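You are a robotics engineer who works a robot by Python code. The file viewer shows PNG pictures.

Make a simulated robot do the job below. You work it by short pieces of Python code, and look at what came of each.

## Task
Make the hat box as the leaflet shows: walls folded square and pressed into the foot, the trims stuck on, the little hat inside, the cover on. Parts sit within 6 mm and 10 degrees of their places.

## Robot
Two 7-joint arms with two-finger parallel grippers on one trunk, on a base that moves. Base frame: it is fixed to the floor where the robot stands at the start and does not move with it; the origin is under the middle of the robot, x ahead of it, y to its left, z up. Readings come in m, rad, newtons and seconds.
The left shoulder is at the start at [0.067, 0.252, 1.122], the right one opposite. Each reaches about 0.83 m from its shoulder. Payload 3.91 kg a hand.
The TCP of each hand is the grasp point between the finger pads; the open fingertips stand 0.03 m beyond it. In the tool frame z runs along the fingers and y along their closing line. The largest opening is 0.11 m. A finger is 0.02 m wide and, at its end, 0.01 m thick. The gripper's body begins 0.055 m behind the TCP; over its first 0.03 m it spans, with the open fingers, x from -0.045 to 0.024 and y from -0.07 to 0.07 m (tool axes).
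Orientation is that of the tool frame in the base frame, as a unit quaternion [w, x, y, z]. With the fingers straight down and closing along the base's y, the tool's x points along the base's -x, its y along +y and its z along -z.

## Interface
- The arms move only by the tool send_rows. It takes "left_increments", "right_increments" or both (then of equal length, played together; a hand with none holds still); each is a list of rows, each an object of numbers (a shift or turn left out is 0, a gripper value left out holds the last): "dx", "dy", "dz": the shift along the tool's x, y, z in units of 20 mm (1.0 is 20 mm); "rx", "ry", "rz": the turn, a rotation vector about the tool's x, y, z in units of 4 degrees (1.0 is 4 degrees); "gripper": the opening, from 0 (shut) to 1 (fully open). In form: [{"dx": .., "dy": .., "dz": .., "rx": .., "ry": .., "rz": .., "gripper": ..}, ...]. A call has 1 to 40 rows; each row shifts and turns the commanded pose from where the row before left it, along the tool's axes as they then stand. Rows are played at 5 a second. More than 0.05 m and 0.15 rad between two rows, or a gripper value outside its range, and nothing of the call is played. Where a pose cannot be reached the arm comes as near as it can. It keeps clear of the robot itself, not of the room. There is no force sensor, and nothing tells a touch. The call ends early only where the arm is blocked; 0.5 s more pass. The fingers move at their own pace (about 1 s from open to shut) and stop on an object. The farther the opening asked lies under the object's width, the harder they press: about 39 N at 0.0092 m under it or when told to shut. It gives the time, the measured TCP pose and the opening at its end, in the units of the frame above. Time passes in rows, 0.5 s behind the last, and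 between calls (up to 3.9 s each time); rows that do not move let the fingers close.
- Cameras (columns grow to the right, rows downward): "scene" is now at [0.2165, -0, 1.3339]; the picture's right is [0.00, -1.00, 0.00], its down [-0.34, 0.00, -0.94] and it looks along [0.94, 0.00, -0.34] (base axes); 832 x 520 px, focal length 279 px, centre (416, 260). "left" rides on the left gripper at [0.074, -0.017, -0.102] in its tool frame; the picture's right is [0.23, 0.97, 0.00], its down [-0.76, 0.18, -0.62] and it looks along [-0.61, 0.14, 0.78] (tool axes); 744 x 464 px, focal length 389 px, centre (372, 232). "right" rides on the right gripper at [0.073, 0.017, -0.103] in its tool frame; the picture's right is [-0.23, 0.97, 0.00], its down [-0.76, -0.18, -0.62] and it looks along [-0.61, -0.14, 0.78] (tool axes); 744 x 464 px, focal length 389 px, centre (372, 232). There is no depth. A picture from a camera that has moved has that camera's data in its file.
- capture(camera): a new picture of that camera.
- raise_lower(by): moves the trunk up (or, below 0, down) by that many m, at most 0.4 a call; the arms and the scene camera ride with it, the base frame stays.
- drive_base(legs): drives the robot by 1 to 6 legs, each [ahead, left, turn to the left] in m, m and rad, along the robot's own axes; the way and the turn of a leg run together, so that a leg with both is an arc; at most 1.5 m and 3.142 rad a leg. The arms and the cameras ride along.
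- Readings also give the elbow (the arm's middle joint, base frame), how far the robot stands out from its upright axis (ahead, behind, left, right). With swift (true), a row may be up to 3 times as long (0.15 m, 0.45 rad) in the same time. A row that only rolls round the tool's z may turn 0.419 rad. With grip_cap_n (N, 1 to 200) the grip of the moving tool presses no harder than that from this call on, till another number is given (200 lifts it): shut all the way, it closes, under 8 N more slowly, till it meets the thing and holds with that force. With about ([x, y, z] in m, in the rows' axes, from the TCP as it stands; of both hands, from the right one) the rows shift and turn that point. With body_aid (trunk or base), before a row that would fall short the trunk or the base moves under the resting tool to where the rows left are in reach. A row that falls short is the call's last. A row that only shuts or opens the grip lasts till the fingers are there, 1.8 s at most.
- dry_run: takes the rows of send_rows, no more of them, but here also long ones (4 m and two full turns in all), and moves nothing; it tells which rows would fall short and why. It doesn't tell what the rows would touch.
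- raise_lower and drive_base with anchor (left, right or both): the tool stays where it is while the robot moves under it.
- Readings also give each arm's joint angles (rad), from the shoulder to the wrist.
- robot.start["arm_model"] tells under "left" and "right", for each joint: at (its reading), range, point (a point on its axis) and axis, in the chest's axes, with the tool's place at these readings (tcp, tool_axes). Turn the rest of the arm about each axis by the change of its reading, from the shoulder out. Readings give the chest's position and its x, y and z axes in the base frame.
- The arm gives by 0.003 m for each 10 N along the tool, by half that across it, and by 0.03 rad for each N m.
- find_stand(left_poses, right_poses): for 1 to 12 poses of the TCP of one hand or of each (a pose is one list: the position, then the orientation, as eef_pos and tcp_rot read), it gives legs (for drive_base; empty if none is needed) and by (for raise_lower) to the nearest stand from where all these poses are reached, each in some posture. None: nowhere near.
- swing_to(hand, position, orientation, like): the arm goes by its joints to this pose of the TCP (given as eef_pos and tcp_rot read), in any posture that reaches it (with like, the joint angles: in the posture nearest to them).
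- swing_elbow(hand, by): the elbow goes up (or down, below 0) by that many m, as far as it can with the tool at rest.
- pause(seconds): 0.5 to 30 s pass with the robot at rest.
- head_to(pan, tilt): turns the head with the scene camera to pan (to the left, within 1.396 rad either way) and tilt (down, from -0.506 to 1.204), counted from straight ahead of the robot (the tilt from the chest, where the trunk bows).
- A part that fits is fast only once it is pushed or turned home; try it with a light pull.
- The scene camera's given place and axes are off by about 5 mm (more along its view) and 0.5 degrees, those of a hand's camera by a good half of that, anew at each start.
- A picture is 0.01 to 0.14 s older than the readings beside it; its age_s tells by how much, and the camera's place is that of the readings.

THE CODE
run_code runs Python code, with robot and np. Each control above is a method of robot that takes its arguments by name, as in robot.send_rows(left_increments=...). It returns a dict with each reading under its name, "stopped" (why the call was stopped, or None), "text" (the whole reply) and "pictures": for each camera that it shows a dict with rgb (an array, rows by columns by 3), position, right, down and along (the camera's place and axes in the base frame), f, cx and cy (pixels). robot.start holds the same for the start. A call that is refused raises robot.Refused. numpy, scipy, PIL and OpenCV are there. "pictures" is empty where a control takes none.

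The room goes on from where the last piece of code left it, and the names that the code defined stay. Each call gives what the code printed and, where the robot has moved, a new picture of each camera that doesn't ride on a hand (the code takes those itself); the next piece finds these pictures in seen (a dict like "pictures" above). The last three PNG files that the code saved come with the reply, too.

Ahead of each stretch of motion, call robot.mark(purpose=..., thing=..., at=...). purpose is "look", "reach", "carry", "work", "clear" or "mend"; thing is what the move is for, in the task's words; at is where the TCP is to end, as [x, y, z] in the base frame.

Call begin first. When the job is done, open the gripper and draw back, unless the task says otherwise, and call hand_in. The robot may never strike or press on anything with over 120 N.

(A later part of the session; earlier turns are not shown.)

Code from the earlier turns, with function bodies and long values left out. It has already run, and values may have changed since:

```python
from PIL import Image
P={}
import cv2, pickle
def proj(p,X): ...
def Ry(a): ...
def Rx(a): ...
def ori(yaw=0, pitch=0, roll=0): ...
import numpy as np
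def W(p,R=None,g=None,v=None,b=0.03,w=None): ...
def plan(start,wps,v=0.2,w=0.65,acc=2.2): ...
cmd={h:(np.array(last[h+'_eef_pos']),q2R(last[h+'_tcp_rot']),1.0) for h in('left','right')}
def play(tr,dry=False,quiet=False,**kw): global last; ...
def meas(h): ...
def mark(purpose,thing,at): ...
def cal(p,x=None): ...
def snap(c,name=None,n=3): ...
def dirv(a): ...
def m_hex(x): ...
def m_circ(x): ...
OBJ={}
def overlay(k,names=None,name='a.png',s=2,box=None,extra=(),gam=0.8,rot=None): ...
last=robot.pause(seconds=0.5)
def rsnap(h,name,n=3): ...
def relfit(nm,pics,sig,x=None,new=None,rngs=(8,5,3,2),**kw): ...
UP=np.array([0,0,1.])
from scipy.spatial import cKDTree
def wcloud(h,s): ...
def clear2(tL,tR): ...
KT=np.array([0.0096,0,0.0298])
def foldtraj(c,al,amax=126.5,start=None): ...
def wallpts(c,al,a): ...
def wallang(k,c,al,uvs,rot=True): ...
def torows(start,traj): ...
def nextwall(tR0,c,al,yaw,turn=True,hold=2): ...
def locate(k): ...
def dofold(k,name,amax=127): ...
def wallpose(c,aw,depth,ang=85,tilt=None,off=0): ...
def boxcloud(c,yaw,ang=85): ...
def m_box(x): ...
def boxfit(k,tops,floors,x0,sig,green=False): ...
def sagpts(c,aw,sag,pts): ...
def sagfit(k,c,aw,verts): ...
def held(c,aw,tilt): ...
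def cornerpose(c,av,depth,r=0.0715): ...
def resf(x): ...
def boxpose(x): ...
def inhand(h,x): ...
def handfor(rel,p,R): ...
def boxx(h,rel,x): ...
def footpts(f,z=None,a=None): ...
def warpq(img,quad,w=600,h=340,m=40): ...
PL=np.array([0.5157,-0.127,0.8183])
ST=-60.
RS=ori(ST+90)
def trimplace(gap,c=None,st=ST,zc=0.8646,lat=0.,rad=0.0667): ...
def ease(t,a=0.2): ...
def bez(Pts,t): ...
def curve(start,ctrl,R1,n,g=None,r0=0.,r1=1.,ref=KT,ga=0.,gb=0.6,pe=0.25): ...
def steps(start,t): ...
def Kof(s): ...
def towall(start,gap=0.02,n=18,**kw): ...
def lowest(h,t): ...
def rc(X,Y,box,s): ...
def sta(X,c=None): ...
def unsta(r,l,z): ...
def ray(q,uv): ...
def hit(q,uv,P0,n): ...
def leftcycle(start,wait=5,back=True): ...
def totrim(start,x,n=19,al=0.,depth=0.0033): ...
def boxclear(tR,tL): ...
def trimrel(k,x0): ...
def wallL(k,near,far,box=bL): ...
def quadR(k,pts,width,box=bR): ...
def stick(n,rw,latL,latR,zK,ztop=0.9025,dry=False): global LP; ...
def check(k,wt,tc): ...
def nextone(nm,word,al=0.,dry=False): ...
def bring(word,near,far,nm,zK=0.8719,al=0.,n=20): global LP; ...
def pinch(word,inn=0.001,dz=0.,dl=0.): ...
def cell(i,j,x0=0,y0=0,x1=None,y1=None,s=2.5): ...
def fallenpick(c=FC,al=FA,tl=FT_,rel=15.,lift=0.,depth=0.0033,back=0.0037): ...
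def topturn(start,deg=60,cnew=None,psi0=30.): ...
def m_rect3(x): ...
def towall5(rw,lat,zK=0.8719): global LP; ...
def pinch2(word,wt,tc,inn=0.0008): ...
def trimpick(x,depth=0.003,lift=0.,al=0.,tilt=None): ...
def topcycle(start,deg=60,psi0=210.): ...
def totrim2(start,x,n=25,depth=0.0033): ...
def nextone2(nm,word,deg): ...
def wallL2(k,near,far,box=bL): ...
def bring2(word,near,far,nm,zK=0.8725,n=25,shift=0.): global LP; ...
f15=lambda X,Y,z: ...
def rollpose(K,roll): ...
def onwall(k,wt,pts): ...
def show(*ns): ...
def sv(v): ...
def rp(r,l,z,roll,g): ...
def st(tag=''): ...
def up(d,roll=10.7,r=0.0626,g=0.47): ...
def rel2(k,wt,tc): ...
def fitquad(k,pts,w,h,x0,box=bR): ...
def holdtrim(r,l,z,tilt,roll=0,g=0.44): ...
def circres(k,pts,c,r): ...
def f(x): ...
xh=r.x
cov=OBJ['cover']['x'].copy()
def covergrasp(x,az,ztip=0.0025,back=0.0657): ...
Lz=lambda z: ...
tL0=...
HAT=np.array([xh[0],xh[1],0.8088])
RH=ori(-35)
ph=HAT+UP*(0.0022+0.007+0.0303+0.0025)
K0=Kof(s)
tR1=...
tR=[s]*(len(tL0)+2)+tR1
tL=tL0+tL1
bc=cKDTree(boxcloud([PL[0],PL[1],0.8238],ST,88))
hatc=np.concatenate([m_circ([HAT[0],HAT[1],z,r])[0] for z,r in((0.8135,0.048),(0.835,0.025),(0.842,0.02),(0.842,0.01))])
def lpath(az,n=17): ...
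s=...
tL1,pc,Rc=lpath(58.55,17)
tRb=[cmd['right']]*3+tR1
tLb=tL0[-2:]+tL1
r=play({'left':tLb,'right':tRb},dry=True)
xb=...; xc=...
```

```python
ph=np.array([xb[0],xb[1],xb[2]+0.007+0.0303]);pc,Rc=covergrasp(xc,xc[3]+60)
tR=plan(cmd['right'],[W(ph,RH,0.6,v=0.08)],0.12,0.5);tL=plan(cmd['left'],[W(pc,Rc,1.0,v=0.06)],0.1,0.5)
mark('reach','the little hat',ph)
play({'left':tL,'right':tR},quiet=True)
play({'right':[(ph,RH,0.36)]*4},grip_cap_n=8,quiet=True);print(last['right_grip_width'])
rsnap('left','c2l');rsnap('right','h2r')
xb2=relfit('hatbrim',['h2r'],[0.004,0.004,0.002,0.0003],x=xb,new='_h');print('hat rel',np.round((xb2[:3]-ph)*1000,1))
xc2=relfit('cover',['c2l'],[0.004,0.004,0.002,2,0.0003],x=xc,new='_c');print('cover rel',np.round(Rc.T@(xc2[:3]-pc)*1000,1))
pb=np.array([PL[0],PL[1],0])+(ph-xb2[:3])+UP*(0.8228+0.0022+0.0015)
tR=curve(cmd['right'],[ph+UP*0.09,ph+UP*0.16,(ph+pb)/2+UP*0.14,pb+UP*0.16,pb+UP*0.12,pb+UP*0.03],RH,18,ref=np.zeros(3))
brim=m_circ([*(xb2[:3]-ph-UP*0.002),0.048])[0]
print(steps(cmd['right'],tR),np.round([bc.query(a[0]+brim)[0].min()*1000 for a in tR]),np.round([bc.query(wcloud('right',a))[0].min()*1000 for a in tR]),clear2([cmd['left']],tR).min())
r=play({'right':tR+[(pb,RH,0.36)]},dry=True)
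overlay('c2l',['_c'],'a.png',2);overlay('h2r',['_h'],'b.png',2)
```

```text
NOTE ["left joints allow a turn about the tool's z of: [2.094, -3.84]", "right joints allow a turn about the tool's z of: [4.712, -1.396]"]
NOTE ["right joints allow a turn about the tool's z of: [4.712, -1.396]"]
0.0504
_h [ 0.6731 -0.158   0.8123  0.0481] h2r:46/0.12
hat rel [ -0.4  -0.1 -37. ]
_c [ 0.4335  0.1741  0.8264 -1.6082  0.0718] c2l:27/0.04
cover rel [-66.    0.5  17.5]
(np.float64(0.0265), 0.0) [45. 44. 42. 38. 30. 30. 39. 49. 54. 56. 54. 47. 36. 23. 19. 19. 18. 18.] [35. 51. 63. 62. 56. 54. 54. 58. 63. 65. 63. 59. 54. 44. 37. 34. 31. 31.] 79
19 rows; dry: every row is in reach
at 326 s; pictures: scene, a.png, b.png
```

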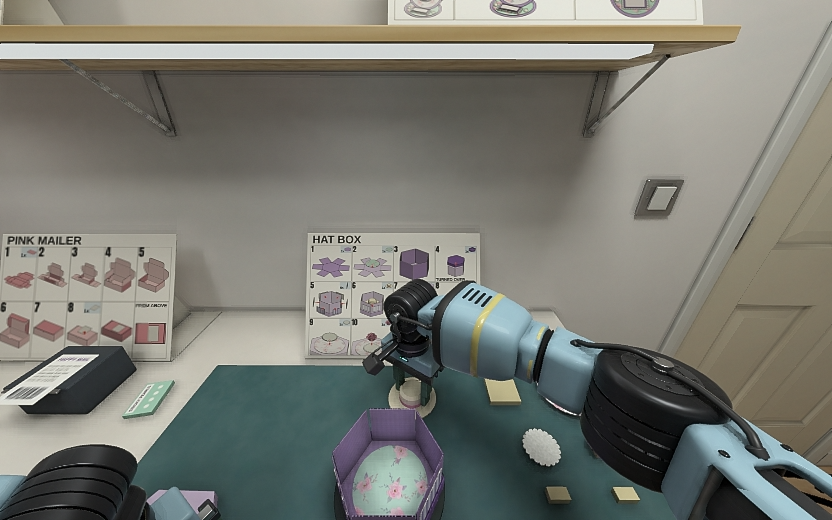

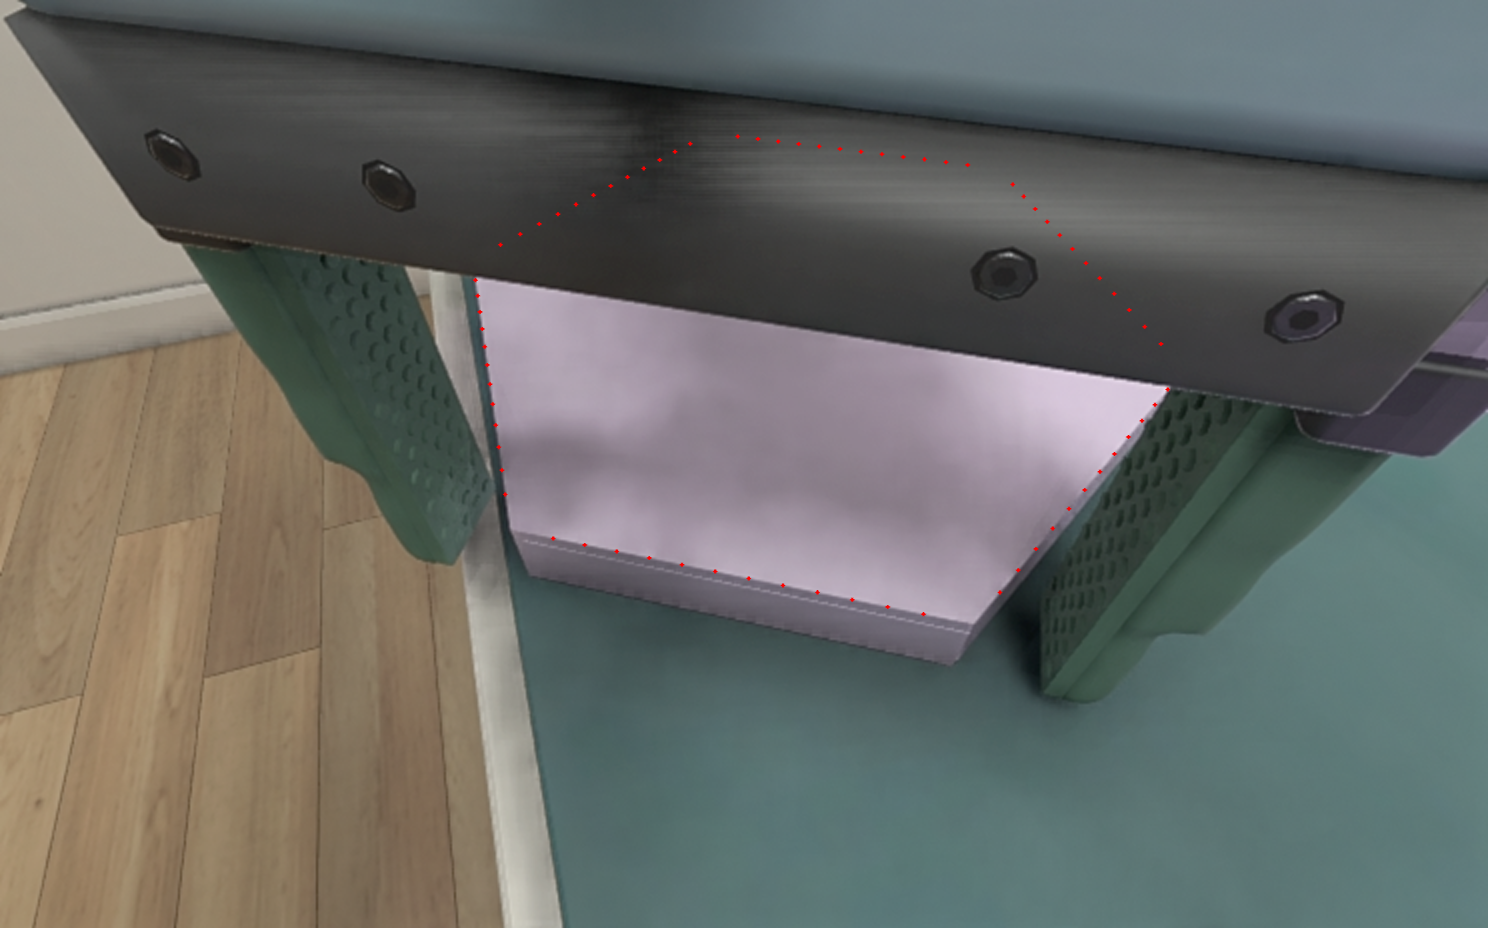

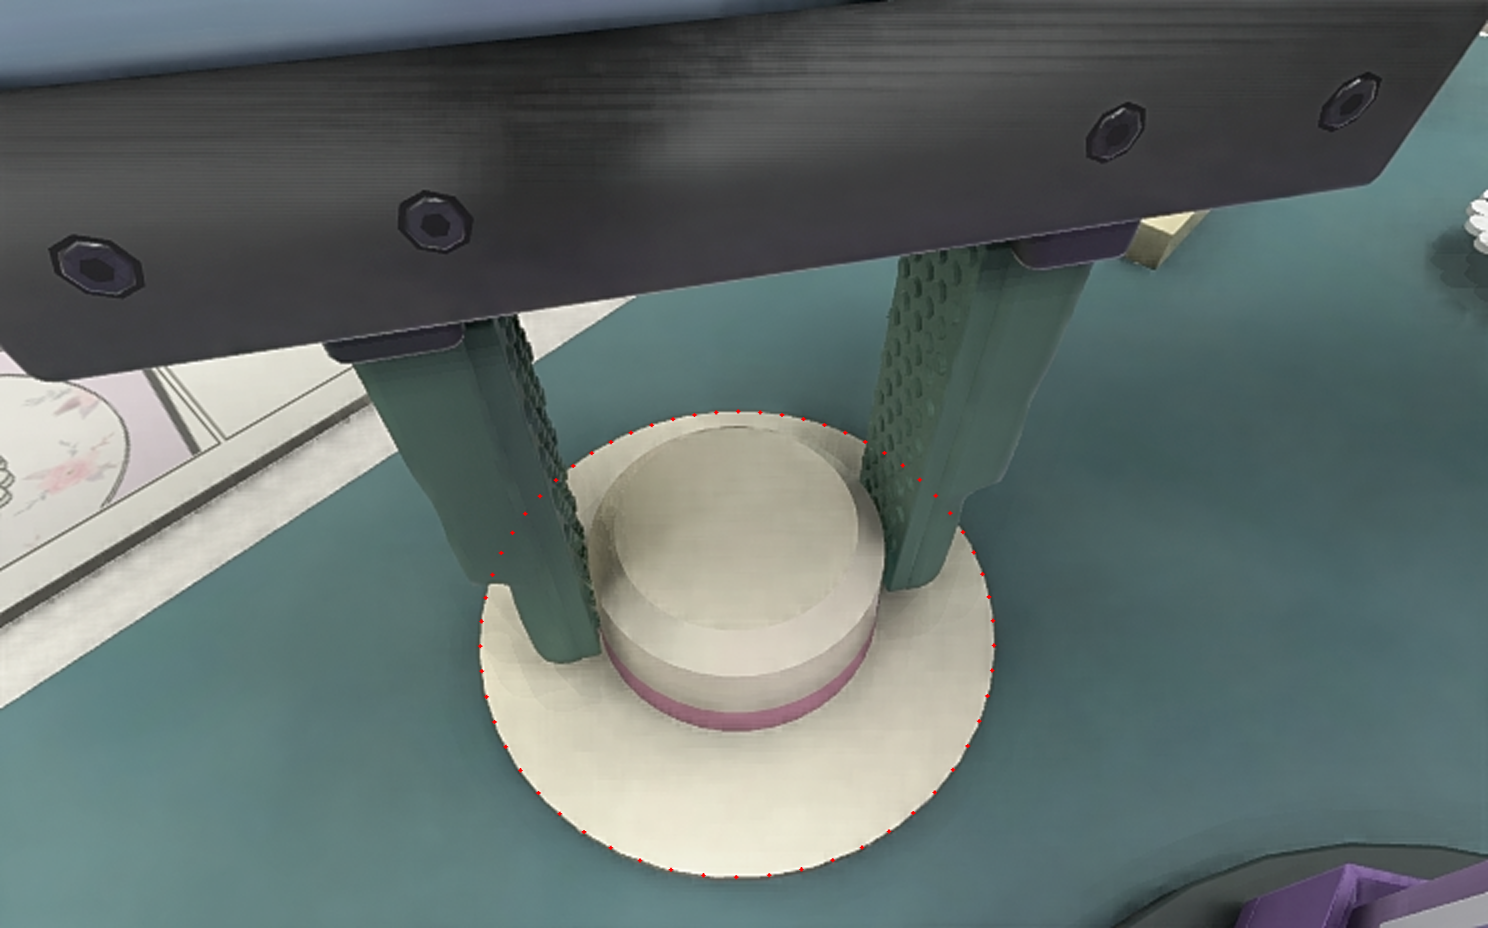

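```python
mark('carry','the little hat, into the box',pb)
play({'right':tR},quiet=True);print(last['right_grip_width'])
rsnap('right','h3r');snap('scene','h3s')
xb3=relfit('hatbrim',['h3r'],[0.004,0.004,0.002,0.0003],x=np.r_[cmd['right'][0]+xb2[:3]-ph,0.0481],new='_h');print('hat rel',np.round((xb3[:3]-cmd['right'][0])*1000,1))
overlay('h3r',['_h'],'b.png',2,extra=[m_circ([PL[0],PL[1],0.8245,0.0562])[0]]);overlay('h3s',[],'c.png',5,(280,340,560,520))
```

```text
NOTE ["right joints allow a turn about the tool's z of: [4.014, -1.92]"]
0.0504
_h [ 0.5156 -0.127   0.8564  0.0481] h3r:37/0.14
hat rel [ -0.5  -0.2 -37.1]
at 330 s; pictures: scene, b.png, c.png
```

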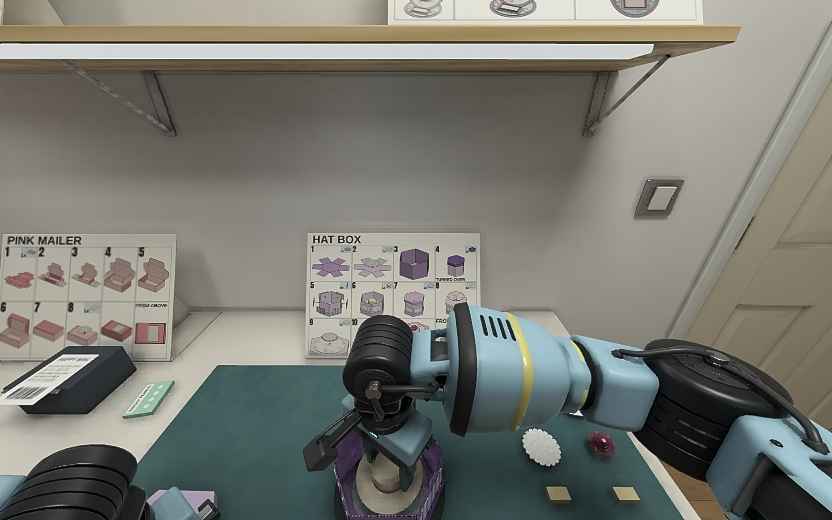

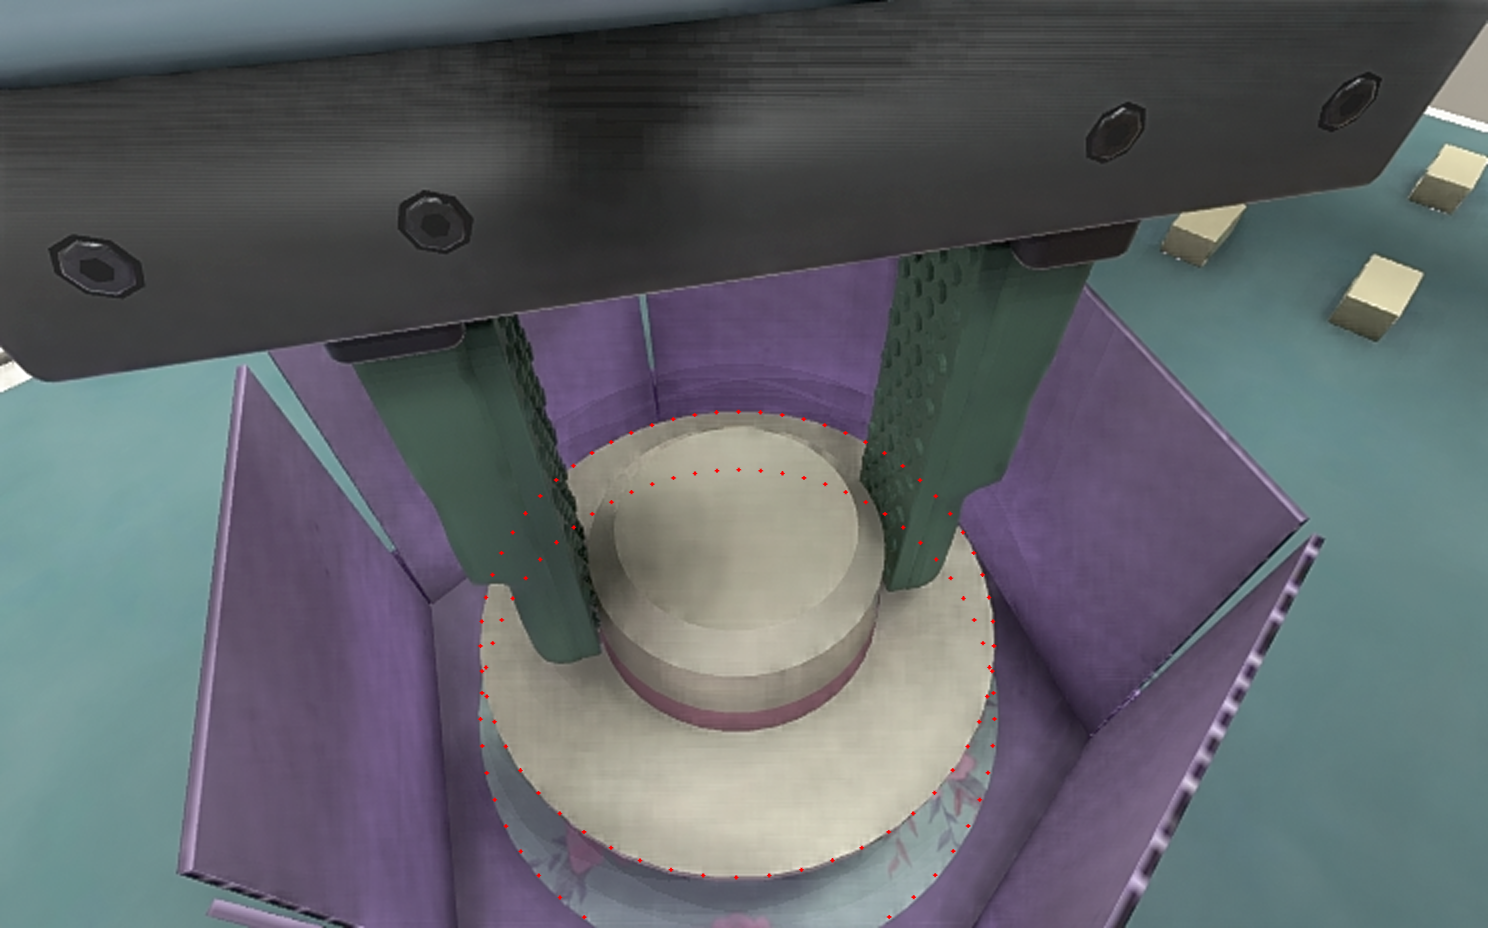

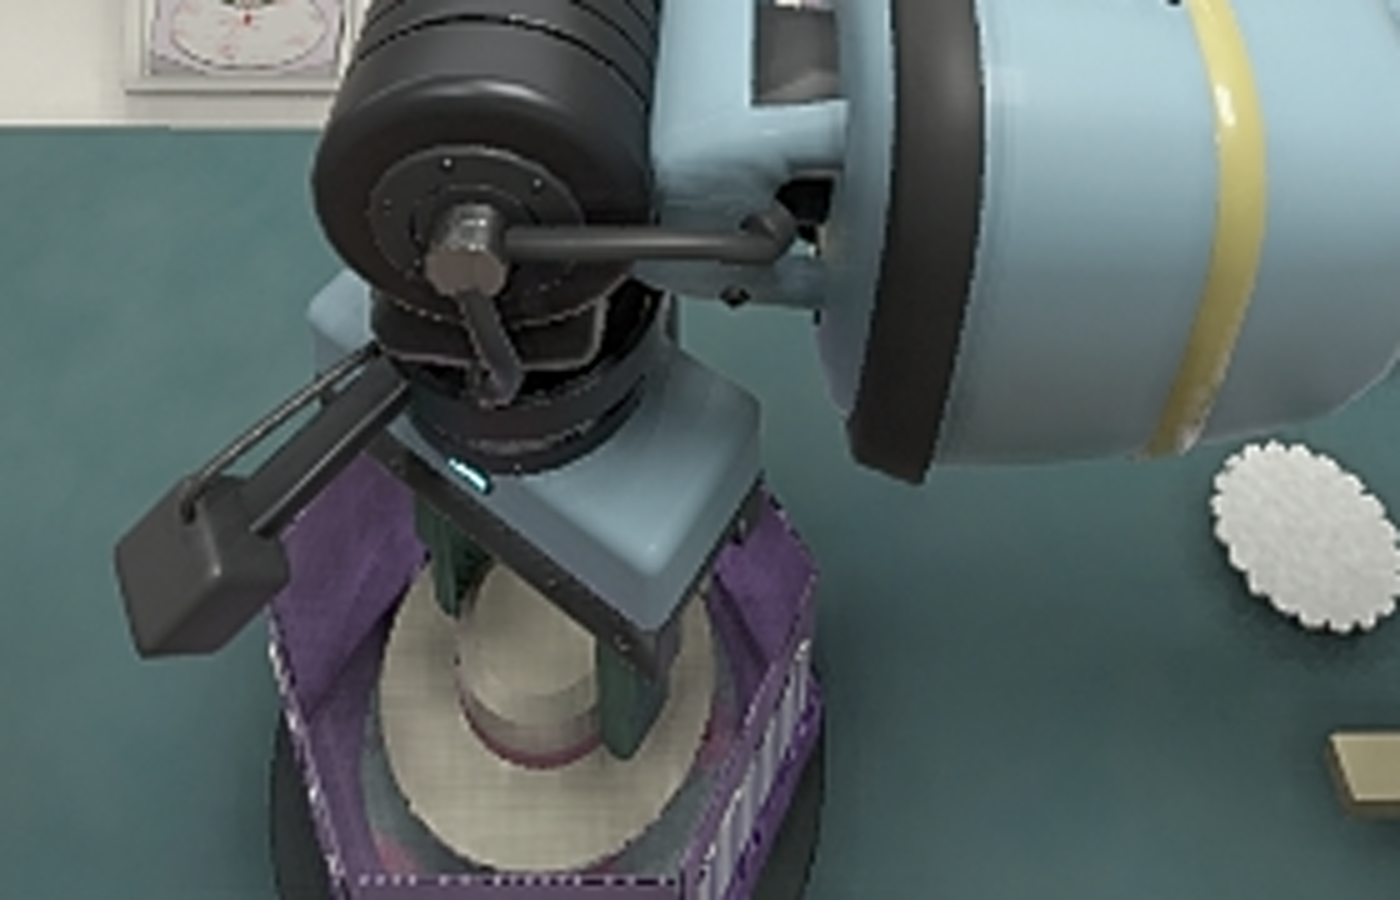

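```python
xB=boxfit('h3r',[(2,-1,243,367),(2,1,185,872),(3,-1,210,908),(5,-1,1303,520),(4,1,1318,540)],[(1,432,601),(4,1092,735)],np.r_[PL[0],PL[1],0.8238,-60,0,0,[88.5]*6],[.005,.005,.002,3,.1,.1]+[2]*6)
xg=relfit('green',['h3r'],[.004,.004,.0005,1e-6],x=[xB[0],xB[1],xB[2]+0.001,0.0562],pol=0,thr=4,new='_g');print(np.round(xg,4))
overlay('h3r',['_g'],'b.png',2,extra=[m_box(xB)[0]])
overlay('h1s',[],'c.png',8,(320,400,460,520),gam=0.6)
```

```text
[  0.5149  -0.1276   0.8257 -60.1588  -0.0477   0.0253  88.5     88.5     86.9345  87.1133  88.3712  89.4971] 
 res [ 0.4  0.3 -0.1  0.5 -0.3 -0.1 -0.3 -0.8 -0.4  0.8  0.  -0.9  1.6 -0.5]
_g [ 0.5152 -0.1268  0.8262  0.0562] h3r:23/0.10
[ 0.5152 -0.1268  0.8262  0.0562]
at 330 s; pictures: b.png, c.png
```

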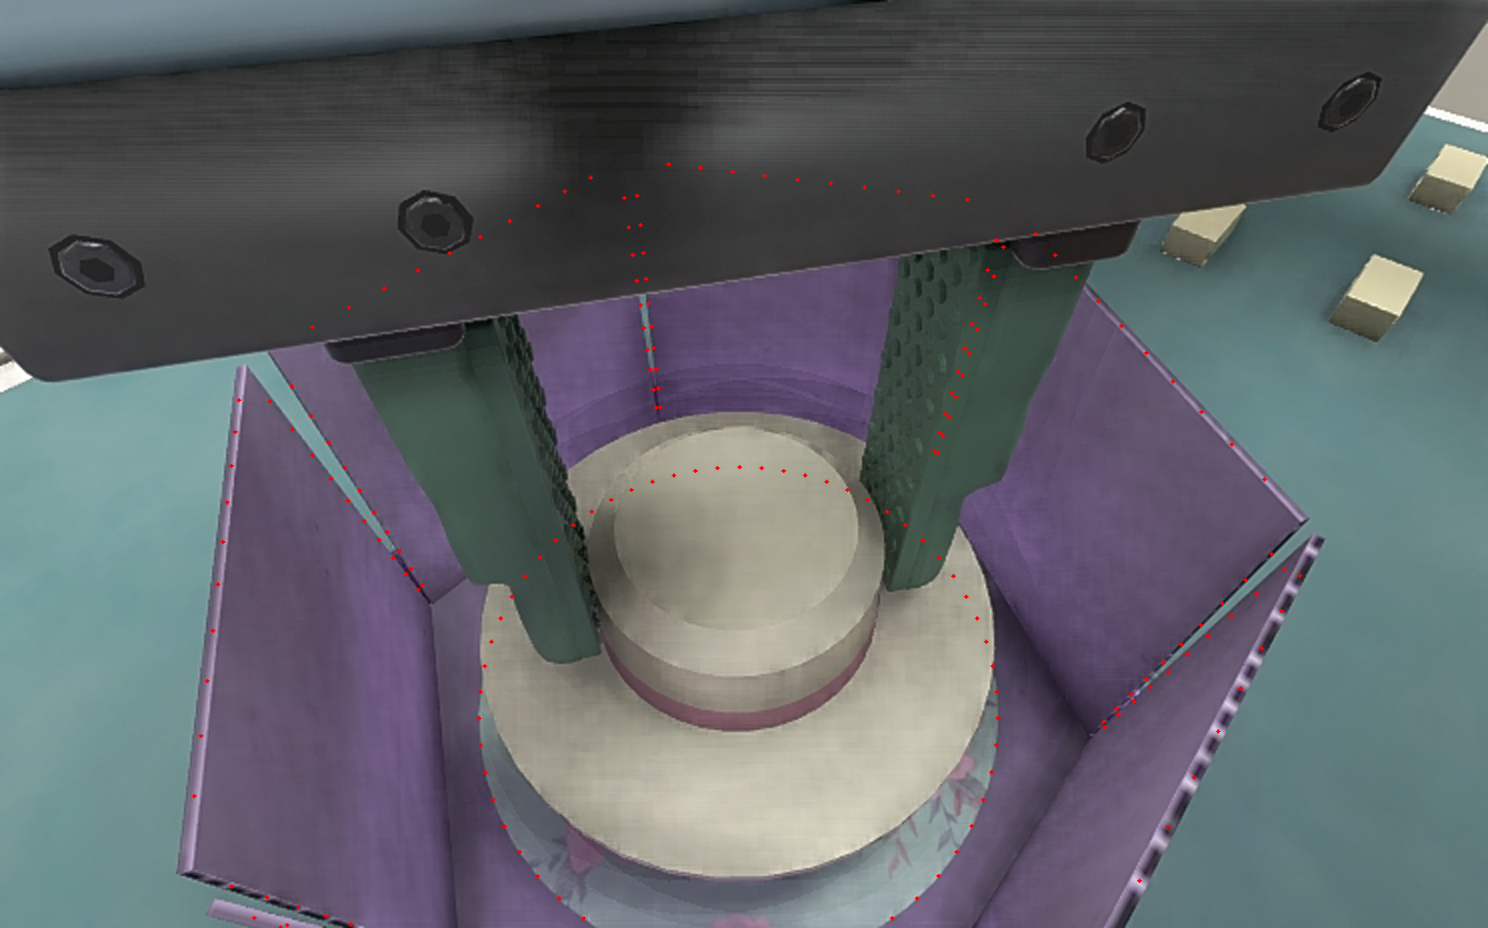

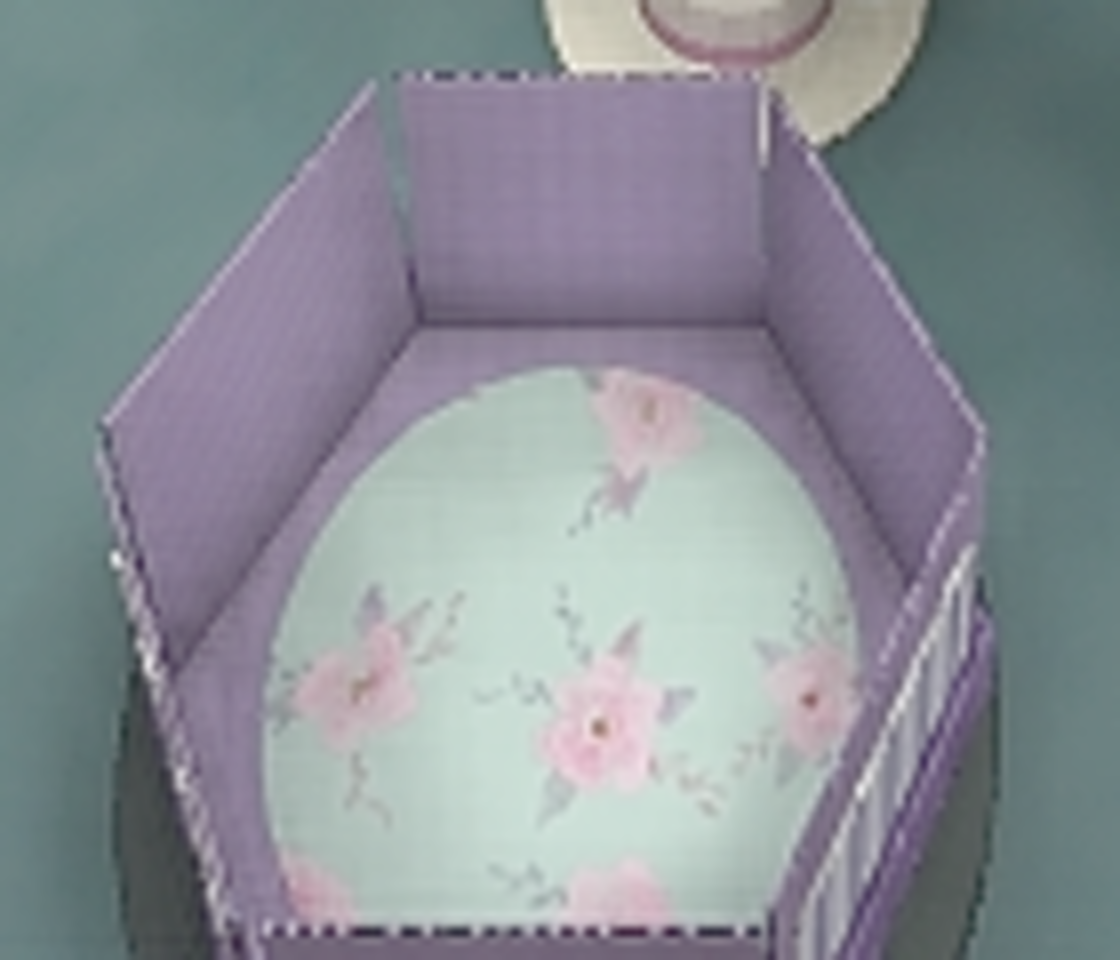

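```python
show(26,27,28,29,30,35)
Image.fromarray(cell(2,3,s=2.2)).save('a.png')
def topview(k,c,R=0.07,n=700,yaw=0):
    q=cal(P[k]);g=(np.arange(n)-(n-1)/2)*2*R/n;a,b=np.meshgrid(g,g)
    X=np.array(c)+(-b.ravel())[:,None]*dirv(yaw)+(-a.ravel())[:,None]*dirv(yaw+90);uv=proj(q,X).reshape(n,n,2).astype(np.float32)
    return cv2.remap(np.ascontiguousarray(P[k]['rgb']),uv[...,0],uv[...,1],cv2.INTER_CUBIC)
Image.fromarray(np.concatenate([topview(k,OBJ['pink']['x'][:3]) for k in ('right2','r_g1')],1)).save('b.png')
```

```text
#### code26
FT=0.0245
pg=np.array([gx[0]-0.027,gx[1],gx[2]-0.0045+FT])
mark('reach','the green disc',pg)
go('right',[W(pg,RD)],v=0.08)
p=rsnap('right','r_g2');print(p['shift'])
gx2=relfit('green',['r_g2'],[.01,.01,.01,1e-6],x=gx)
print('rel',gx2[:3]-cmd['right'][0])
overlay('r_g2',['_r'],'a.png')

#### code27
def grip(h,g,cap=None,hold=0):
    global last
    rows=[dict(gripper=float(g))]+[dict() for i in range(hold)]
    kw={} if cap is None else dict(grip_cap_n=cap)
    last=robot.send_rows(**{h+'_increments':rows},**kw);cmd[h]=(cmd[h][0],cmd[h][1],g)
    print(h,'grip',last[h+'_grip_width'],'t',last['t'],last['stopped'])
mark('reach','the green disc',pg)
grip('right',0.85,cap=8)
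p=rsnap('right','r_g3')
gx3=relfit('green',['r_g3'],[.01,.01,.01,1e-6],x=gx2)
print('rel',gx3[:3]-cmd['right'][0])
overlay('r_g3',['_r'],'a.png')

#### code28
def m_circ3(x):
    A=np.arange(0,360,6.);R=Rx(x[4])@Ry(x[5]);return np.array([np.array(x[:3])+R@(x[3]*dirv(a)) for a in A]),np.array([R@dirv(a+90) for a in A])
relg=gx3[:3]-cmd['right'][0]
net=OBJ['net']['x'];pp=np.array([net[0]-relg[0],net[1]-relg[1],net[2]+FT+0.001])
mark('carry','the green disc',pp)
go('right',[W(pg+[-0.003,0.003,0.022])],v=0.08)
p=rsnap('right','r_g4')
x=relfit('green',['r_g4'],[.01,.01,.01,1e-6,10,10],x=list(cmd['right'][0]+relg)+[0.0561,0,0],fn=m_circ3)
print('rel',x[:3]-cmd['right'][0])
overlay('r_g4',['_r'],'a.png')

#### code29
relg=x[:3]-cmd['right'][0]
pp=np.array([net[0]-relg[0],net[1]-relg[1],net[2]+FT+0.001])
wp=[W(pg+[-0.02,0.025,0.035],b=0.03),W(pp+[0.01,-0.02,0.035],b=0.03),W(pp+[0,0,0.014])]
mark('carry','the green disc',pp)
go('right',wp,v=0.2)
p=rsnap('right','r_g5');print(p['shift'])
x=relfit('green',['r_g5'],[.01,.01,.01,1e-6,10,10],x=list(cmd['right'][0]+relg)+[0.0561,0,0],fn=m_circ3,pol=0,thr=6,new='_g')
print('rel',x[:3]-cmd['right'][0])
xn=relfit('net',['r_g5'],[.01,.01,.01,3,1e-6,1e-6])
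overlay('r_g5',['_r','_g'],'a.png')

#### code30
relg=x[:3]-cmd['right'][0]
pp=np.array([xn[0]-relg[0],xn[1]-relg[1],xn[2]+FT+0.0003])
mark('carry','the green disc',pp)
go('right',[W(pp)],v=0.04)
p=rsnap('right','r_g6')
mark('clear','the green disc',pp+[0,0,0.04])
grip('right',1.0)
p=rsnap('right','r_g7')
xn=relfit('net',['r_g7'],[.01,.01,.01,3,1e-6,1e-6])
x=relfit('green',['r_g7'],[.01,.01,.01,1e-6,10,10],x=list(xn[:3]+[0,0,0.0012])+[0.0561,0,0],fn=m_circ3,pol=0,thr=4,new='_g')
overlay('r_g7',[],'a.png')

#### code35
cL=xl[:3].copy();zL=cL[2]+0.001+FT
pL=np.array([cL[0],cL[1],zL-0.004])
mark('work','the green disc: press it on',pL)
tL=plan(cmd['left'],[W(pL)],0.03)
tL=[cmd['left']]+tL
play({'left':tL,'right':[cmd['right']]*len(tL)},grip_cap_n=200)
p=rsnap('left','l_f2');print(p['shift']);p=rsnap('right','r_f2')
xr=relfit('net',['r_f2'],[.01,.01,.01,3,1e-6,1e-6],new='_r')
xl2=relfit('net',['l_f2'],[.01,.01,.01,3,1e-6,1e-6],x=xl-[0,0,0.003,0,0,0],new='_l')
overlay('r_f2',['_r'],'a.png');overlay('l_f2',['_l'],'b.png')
at 330 s; pictures: a.png, b.png
```

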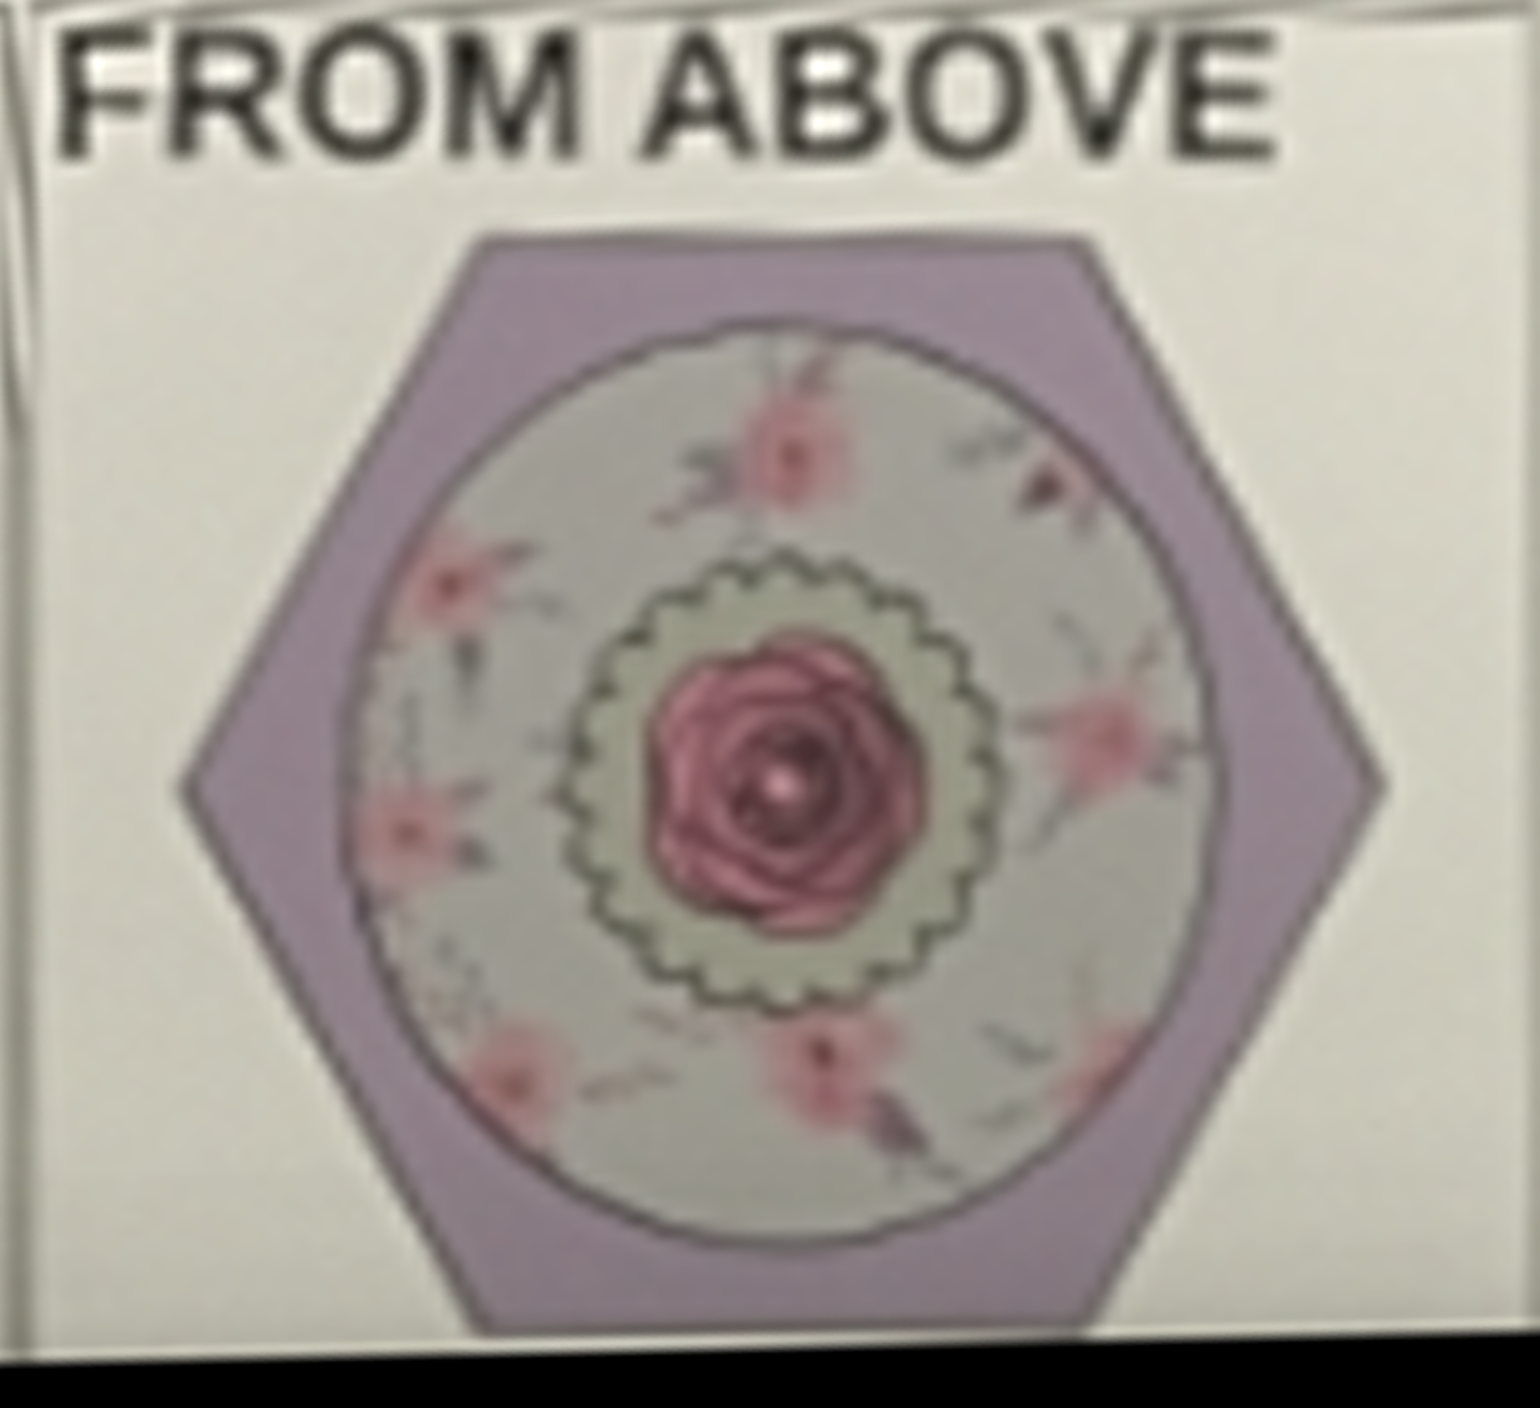

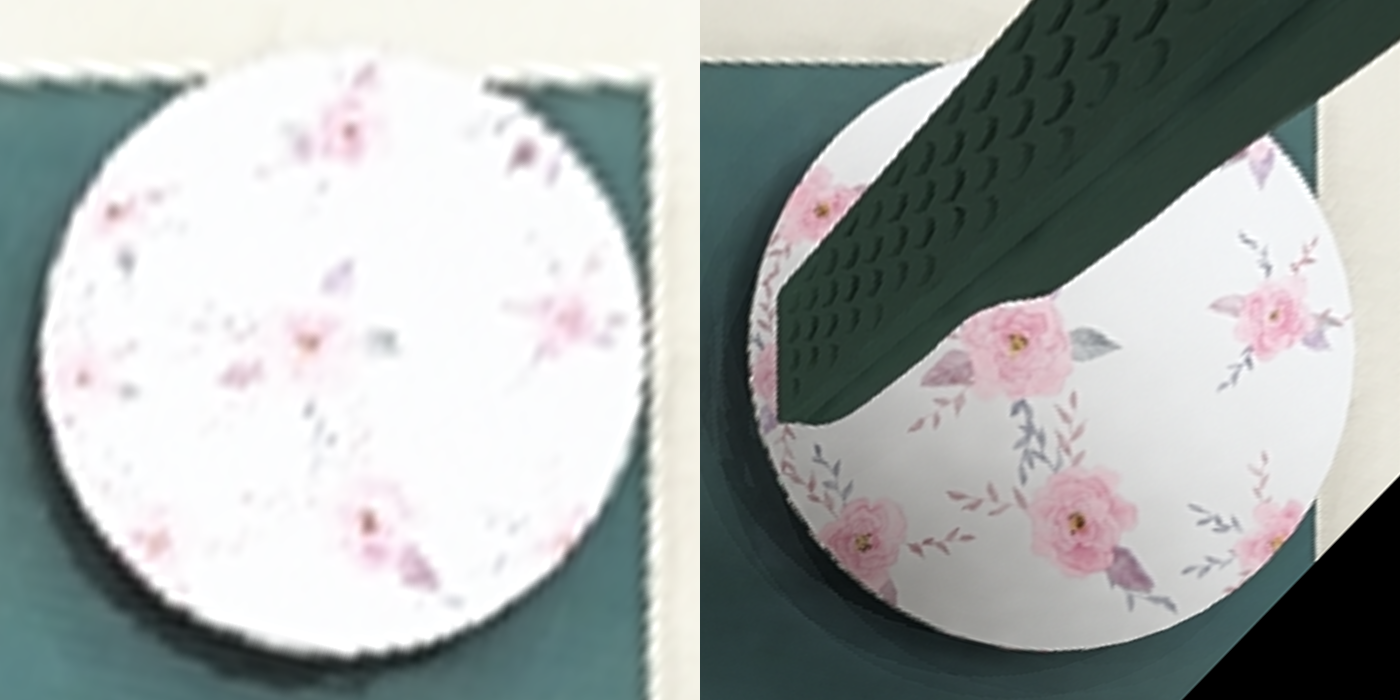

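```python
rel=xb3[:3]-cmd['right'][0];pb=np.array([xB[0]-rel[0]+0.0001,xB[1]-rel[1]+0.0002,0.8625])
tR=plan(cmd['right'],[W(pb+UP*0.006,b=0.002),W(pb,v=0.025)],0.08,0.5);tR+=[tR[-1]]*3
mark('carry','the little hat, into the box',pb)
play({'right':tR},quiet=True);print('err',np.round((meas('right')[0]-pb)*1000,1))
rsnap('right','h4r');print(P['h4r']['shift'])
xb4=relfit('hatbrim',['h4r'],[0.004,0.004,0.002,0.0003],x=np.r_[pb+rel,0.0481],new='_h');print('hat rel',np.round((xb4[:3]-pb)*1000,1))
pk=OBJ['pink']['x'].copy()
def discgrasp(x,az,lead=0.030,depth=0.0035): return np.array(x[:3])-dirv(az)*(lead+0.0096)+UP*(0.0303-depth),ori(az)
pd,Rd=discgrasp(pk+[0.001,0,0.0015,0],-35)
s=(pb+UP*0.003,RH,0.6)
tR=[(pb+UP*0.002,RH,0.55),s]+curve(s,[pb+UP*0.10,pb+UP*0.135,pb+UP*0.12+(pd-pb)*0.35,pd+UP*0.10+(pb-pd)*0.2,pd+UP*0.06,pd+UP*0.02],Rd,19,g=1.0,ref=np.zeros(3),ga=0.4,gb=0.8)
bc=cKDTree(boxcloud([xB[0],xB[1],xB[2]],xB[3],88))
print(steps(cmd['right'],tR),np.round([bc.query(wcloud('right',a))[0].min()*1000 for a in tR]),lowest('right',tR),clear2([cmd['left']],tR).min())
r=play({'right':tR+[(pd,Rd,1.0)]},dry=True)
overlay('h4r',['_h'],'b.png',2)
```

```text
NOTE ["right joints allow a turn about the tool's z of: [4.189, -1.92]"]
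err [-0.8 -1.7  2. ]
[-0.001   0.0008 -0.0015]
_h [ 0.5152 -0.1274  0.8254  0.0481] h4r:23/0.15
hat rel [ -0.3  -0.1 -37.1]
(np.float64(0.0412), 0.0) [ 14.  15.  17.  17.  18.  21.  21.  27.  33.  35.  43.  71. 106. 133. 143. 157. 169. 176. 178. 178. 177.] [0.834 0.836 0.844 0.859 0.879 0.9   0.918 0.93  0.937 0.939 0.937 0.932 0.924 0.913 0.901 0.887 0.873 0.859 0.849 0.842 0.839] 79
22 rows; dry: every row is in reach
at 332 s; pictures: scene, b.png
```

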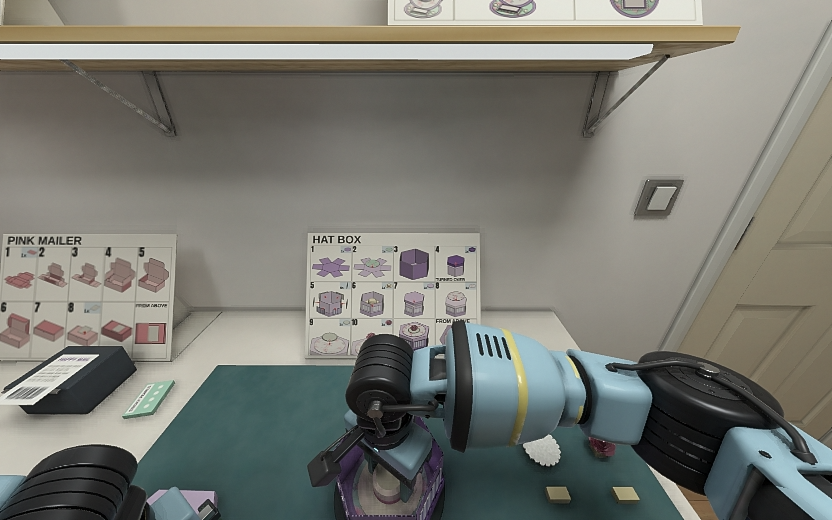

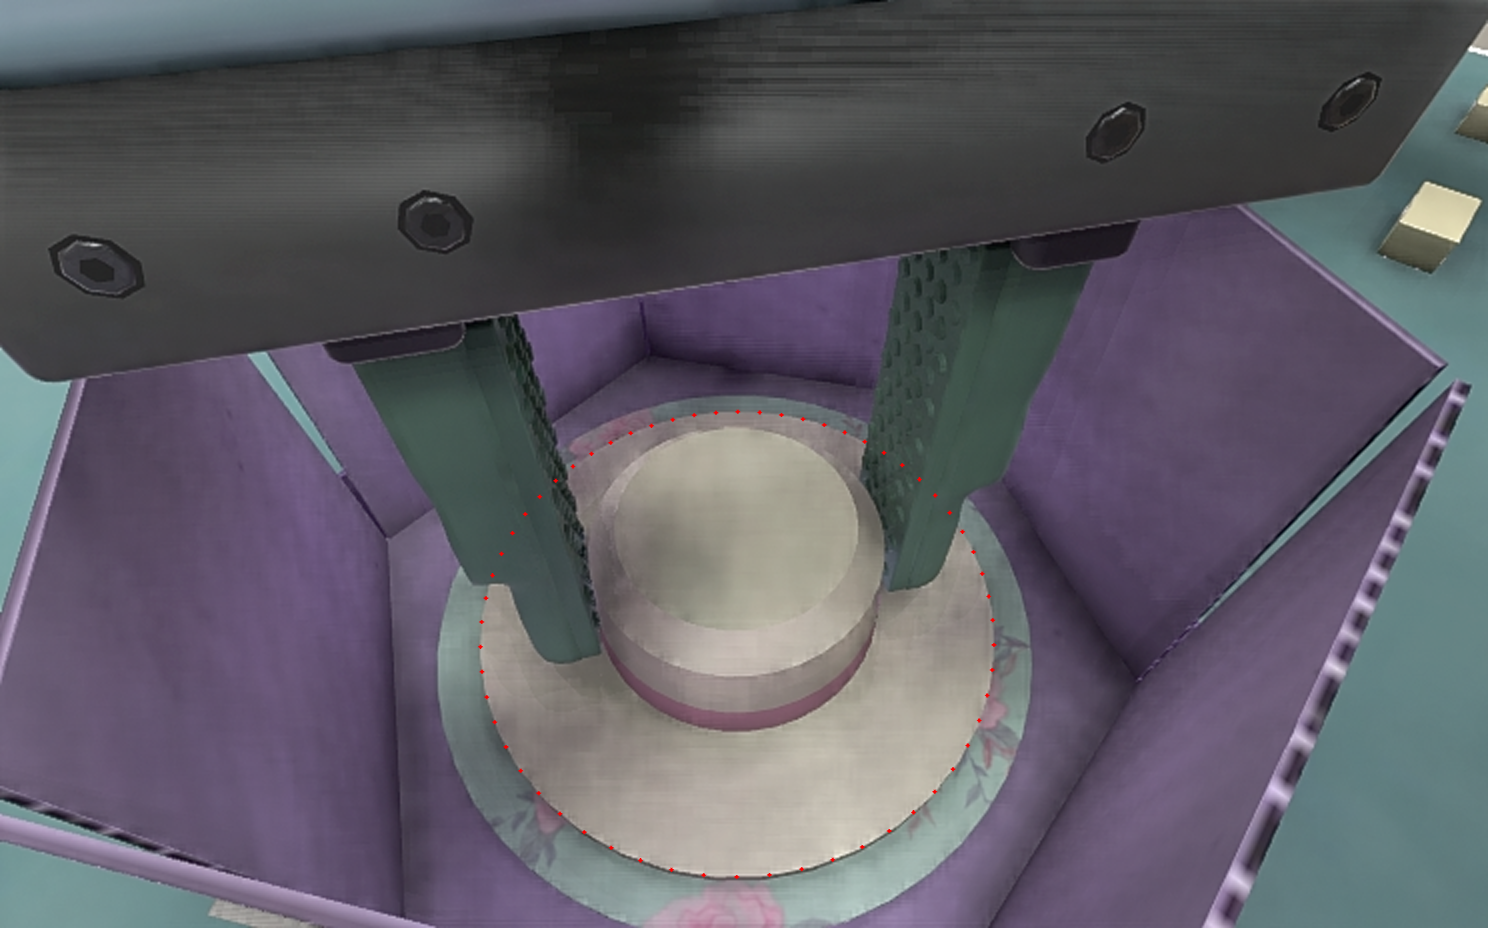

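```python
sL=cmd['left'];gC=0.80
tL=[sL]*10+[(sL[0],sL[1],gC)]*6+[(sL[0]+UP*z,sL[1],gC) for z in (0.002,0.007,0.014,0.02,0.022)]
mark('clear','the little hat (left hand takes the cover)',tR[-1][0])
play({'left':tL,'right':tR},grip_cap_n=7)
rsnap('left','c3l');rsnap('right','p1r');snap('scene','c3s')
def m_hex3(x):
    X,T=m_hex([0,0,0,x[3],x[4]]);R=Rx(x[5])@Ry(x[6]);return X@R.T+np.array(x[:3]),T@R.T
xc3=relfit('cover',['c3l'],[0.004,0.004,0.003,2,0.00002,4,4],x=np.r_[xc2[:3]+UP*0.022,xc2[3],0.0718,0,0],fn=m_hex3,new='_c');print('cover rel',np.round(Rc.T@(xc3[:3]-cmd['left'][0])*1000,1))
overlay('c3l',['_c'],'a.png',2);overlay('c3s',[],'c.png',8,(320,400,460,520),gam=0.6)
xp=relfit('pink',['p1r'],[0.004,0.004,0.002,0.0002],x=pk+[0.001,0,0.0015,0],new='_p');overlay('p1r',['_p'],'b.png',2)
```

```text
NOTE ["left joints allow a turn about the tool's z of: [2.094, -3.84]", "right joints allow a turn about the tool's z of: [4.887, -1.047]"]
left p [0.4006 0.1182 0.8636] err mm [ 1.1  0.7 -2.3] rot err deg [-0.28 -0.23 -0.11] grip 0.0883 
   q [2.007, 1.246, -1.791, 2.456, -1.794, 1.408, -0.89] elbow [0.144, 0.4551, 1.1077]
right p [ 0.6538 -0.4571  0.8675] err mm [ 0.4 -1.4 -1.3] rot err deg [-0.16  0.2  -0.19] grip 0.1086 
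   q [1.848, 0.759, -1.431, 1.436, -1.719, 1.546, -1.862] elbow [0.5614, -0.478, 1.0676]
t 337.0 stopped None chest [0.1627, -0.1215, 1.1313] [0.8439, 0.2573, -0.4708]
_c [ 0.4338  0.1746  0.8486 -1.5193  0.0718 -0.4753  0.0466] c3l:11/0.02
cover rel [-66.6   0.5  17.4]
_p [ 0.685  -0.477   0.8221  0.0602] p1r:41/0.14
at 337 s; pictures: scene, a.png, c.png, b.png
```

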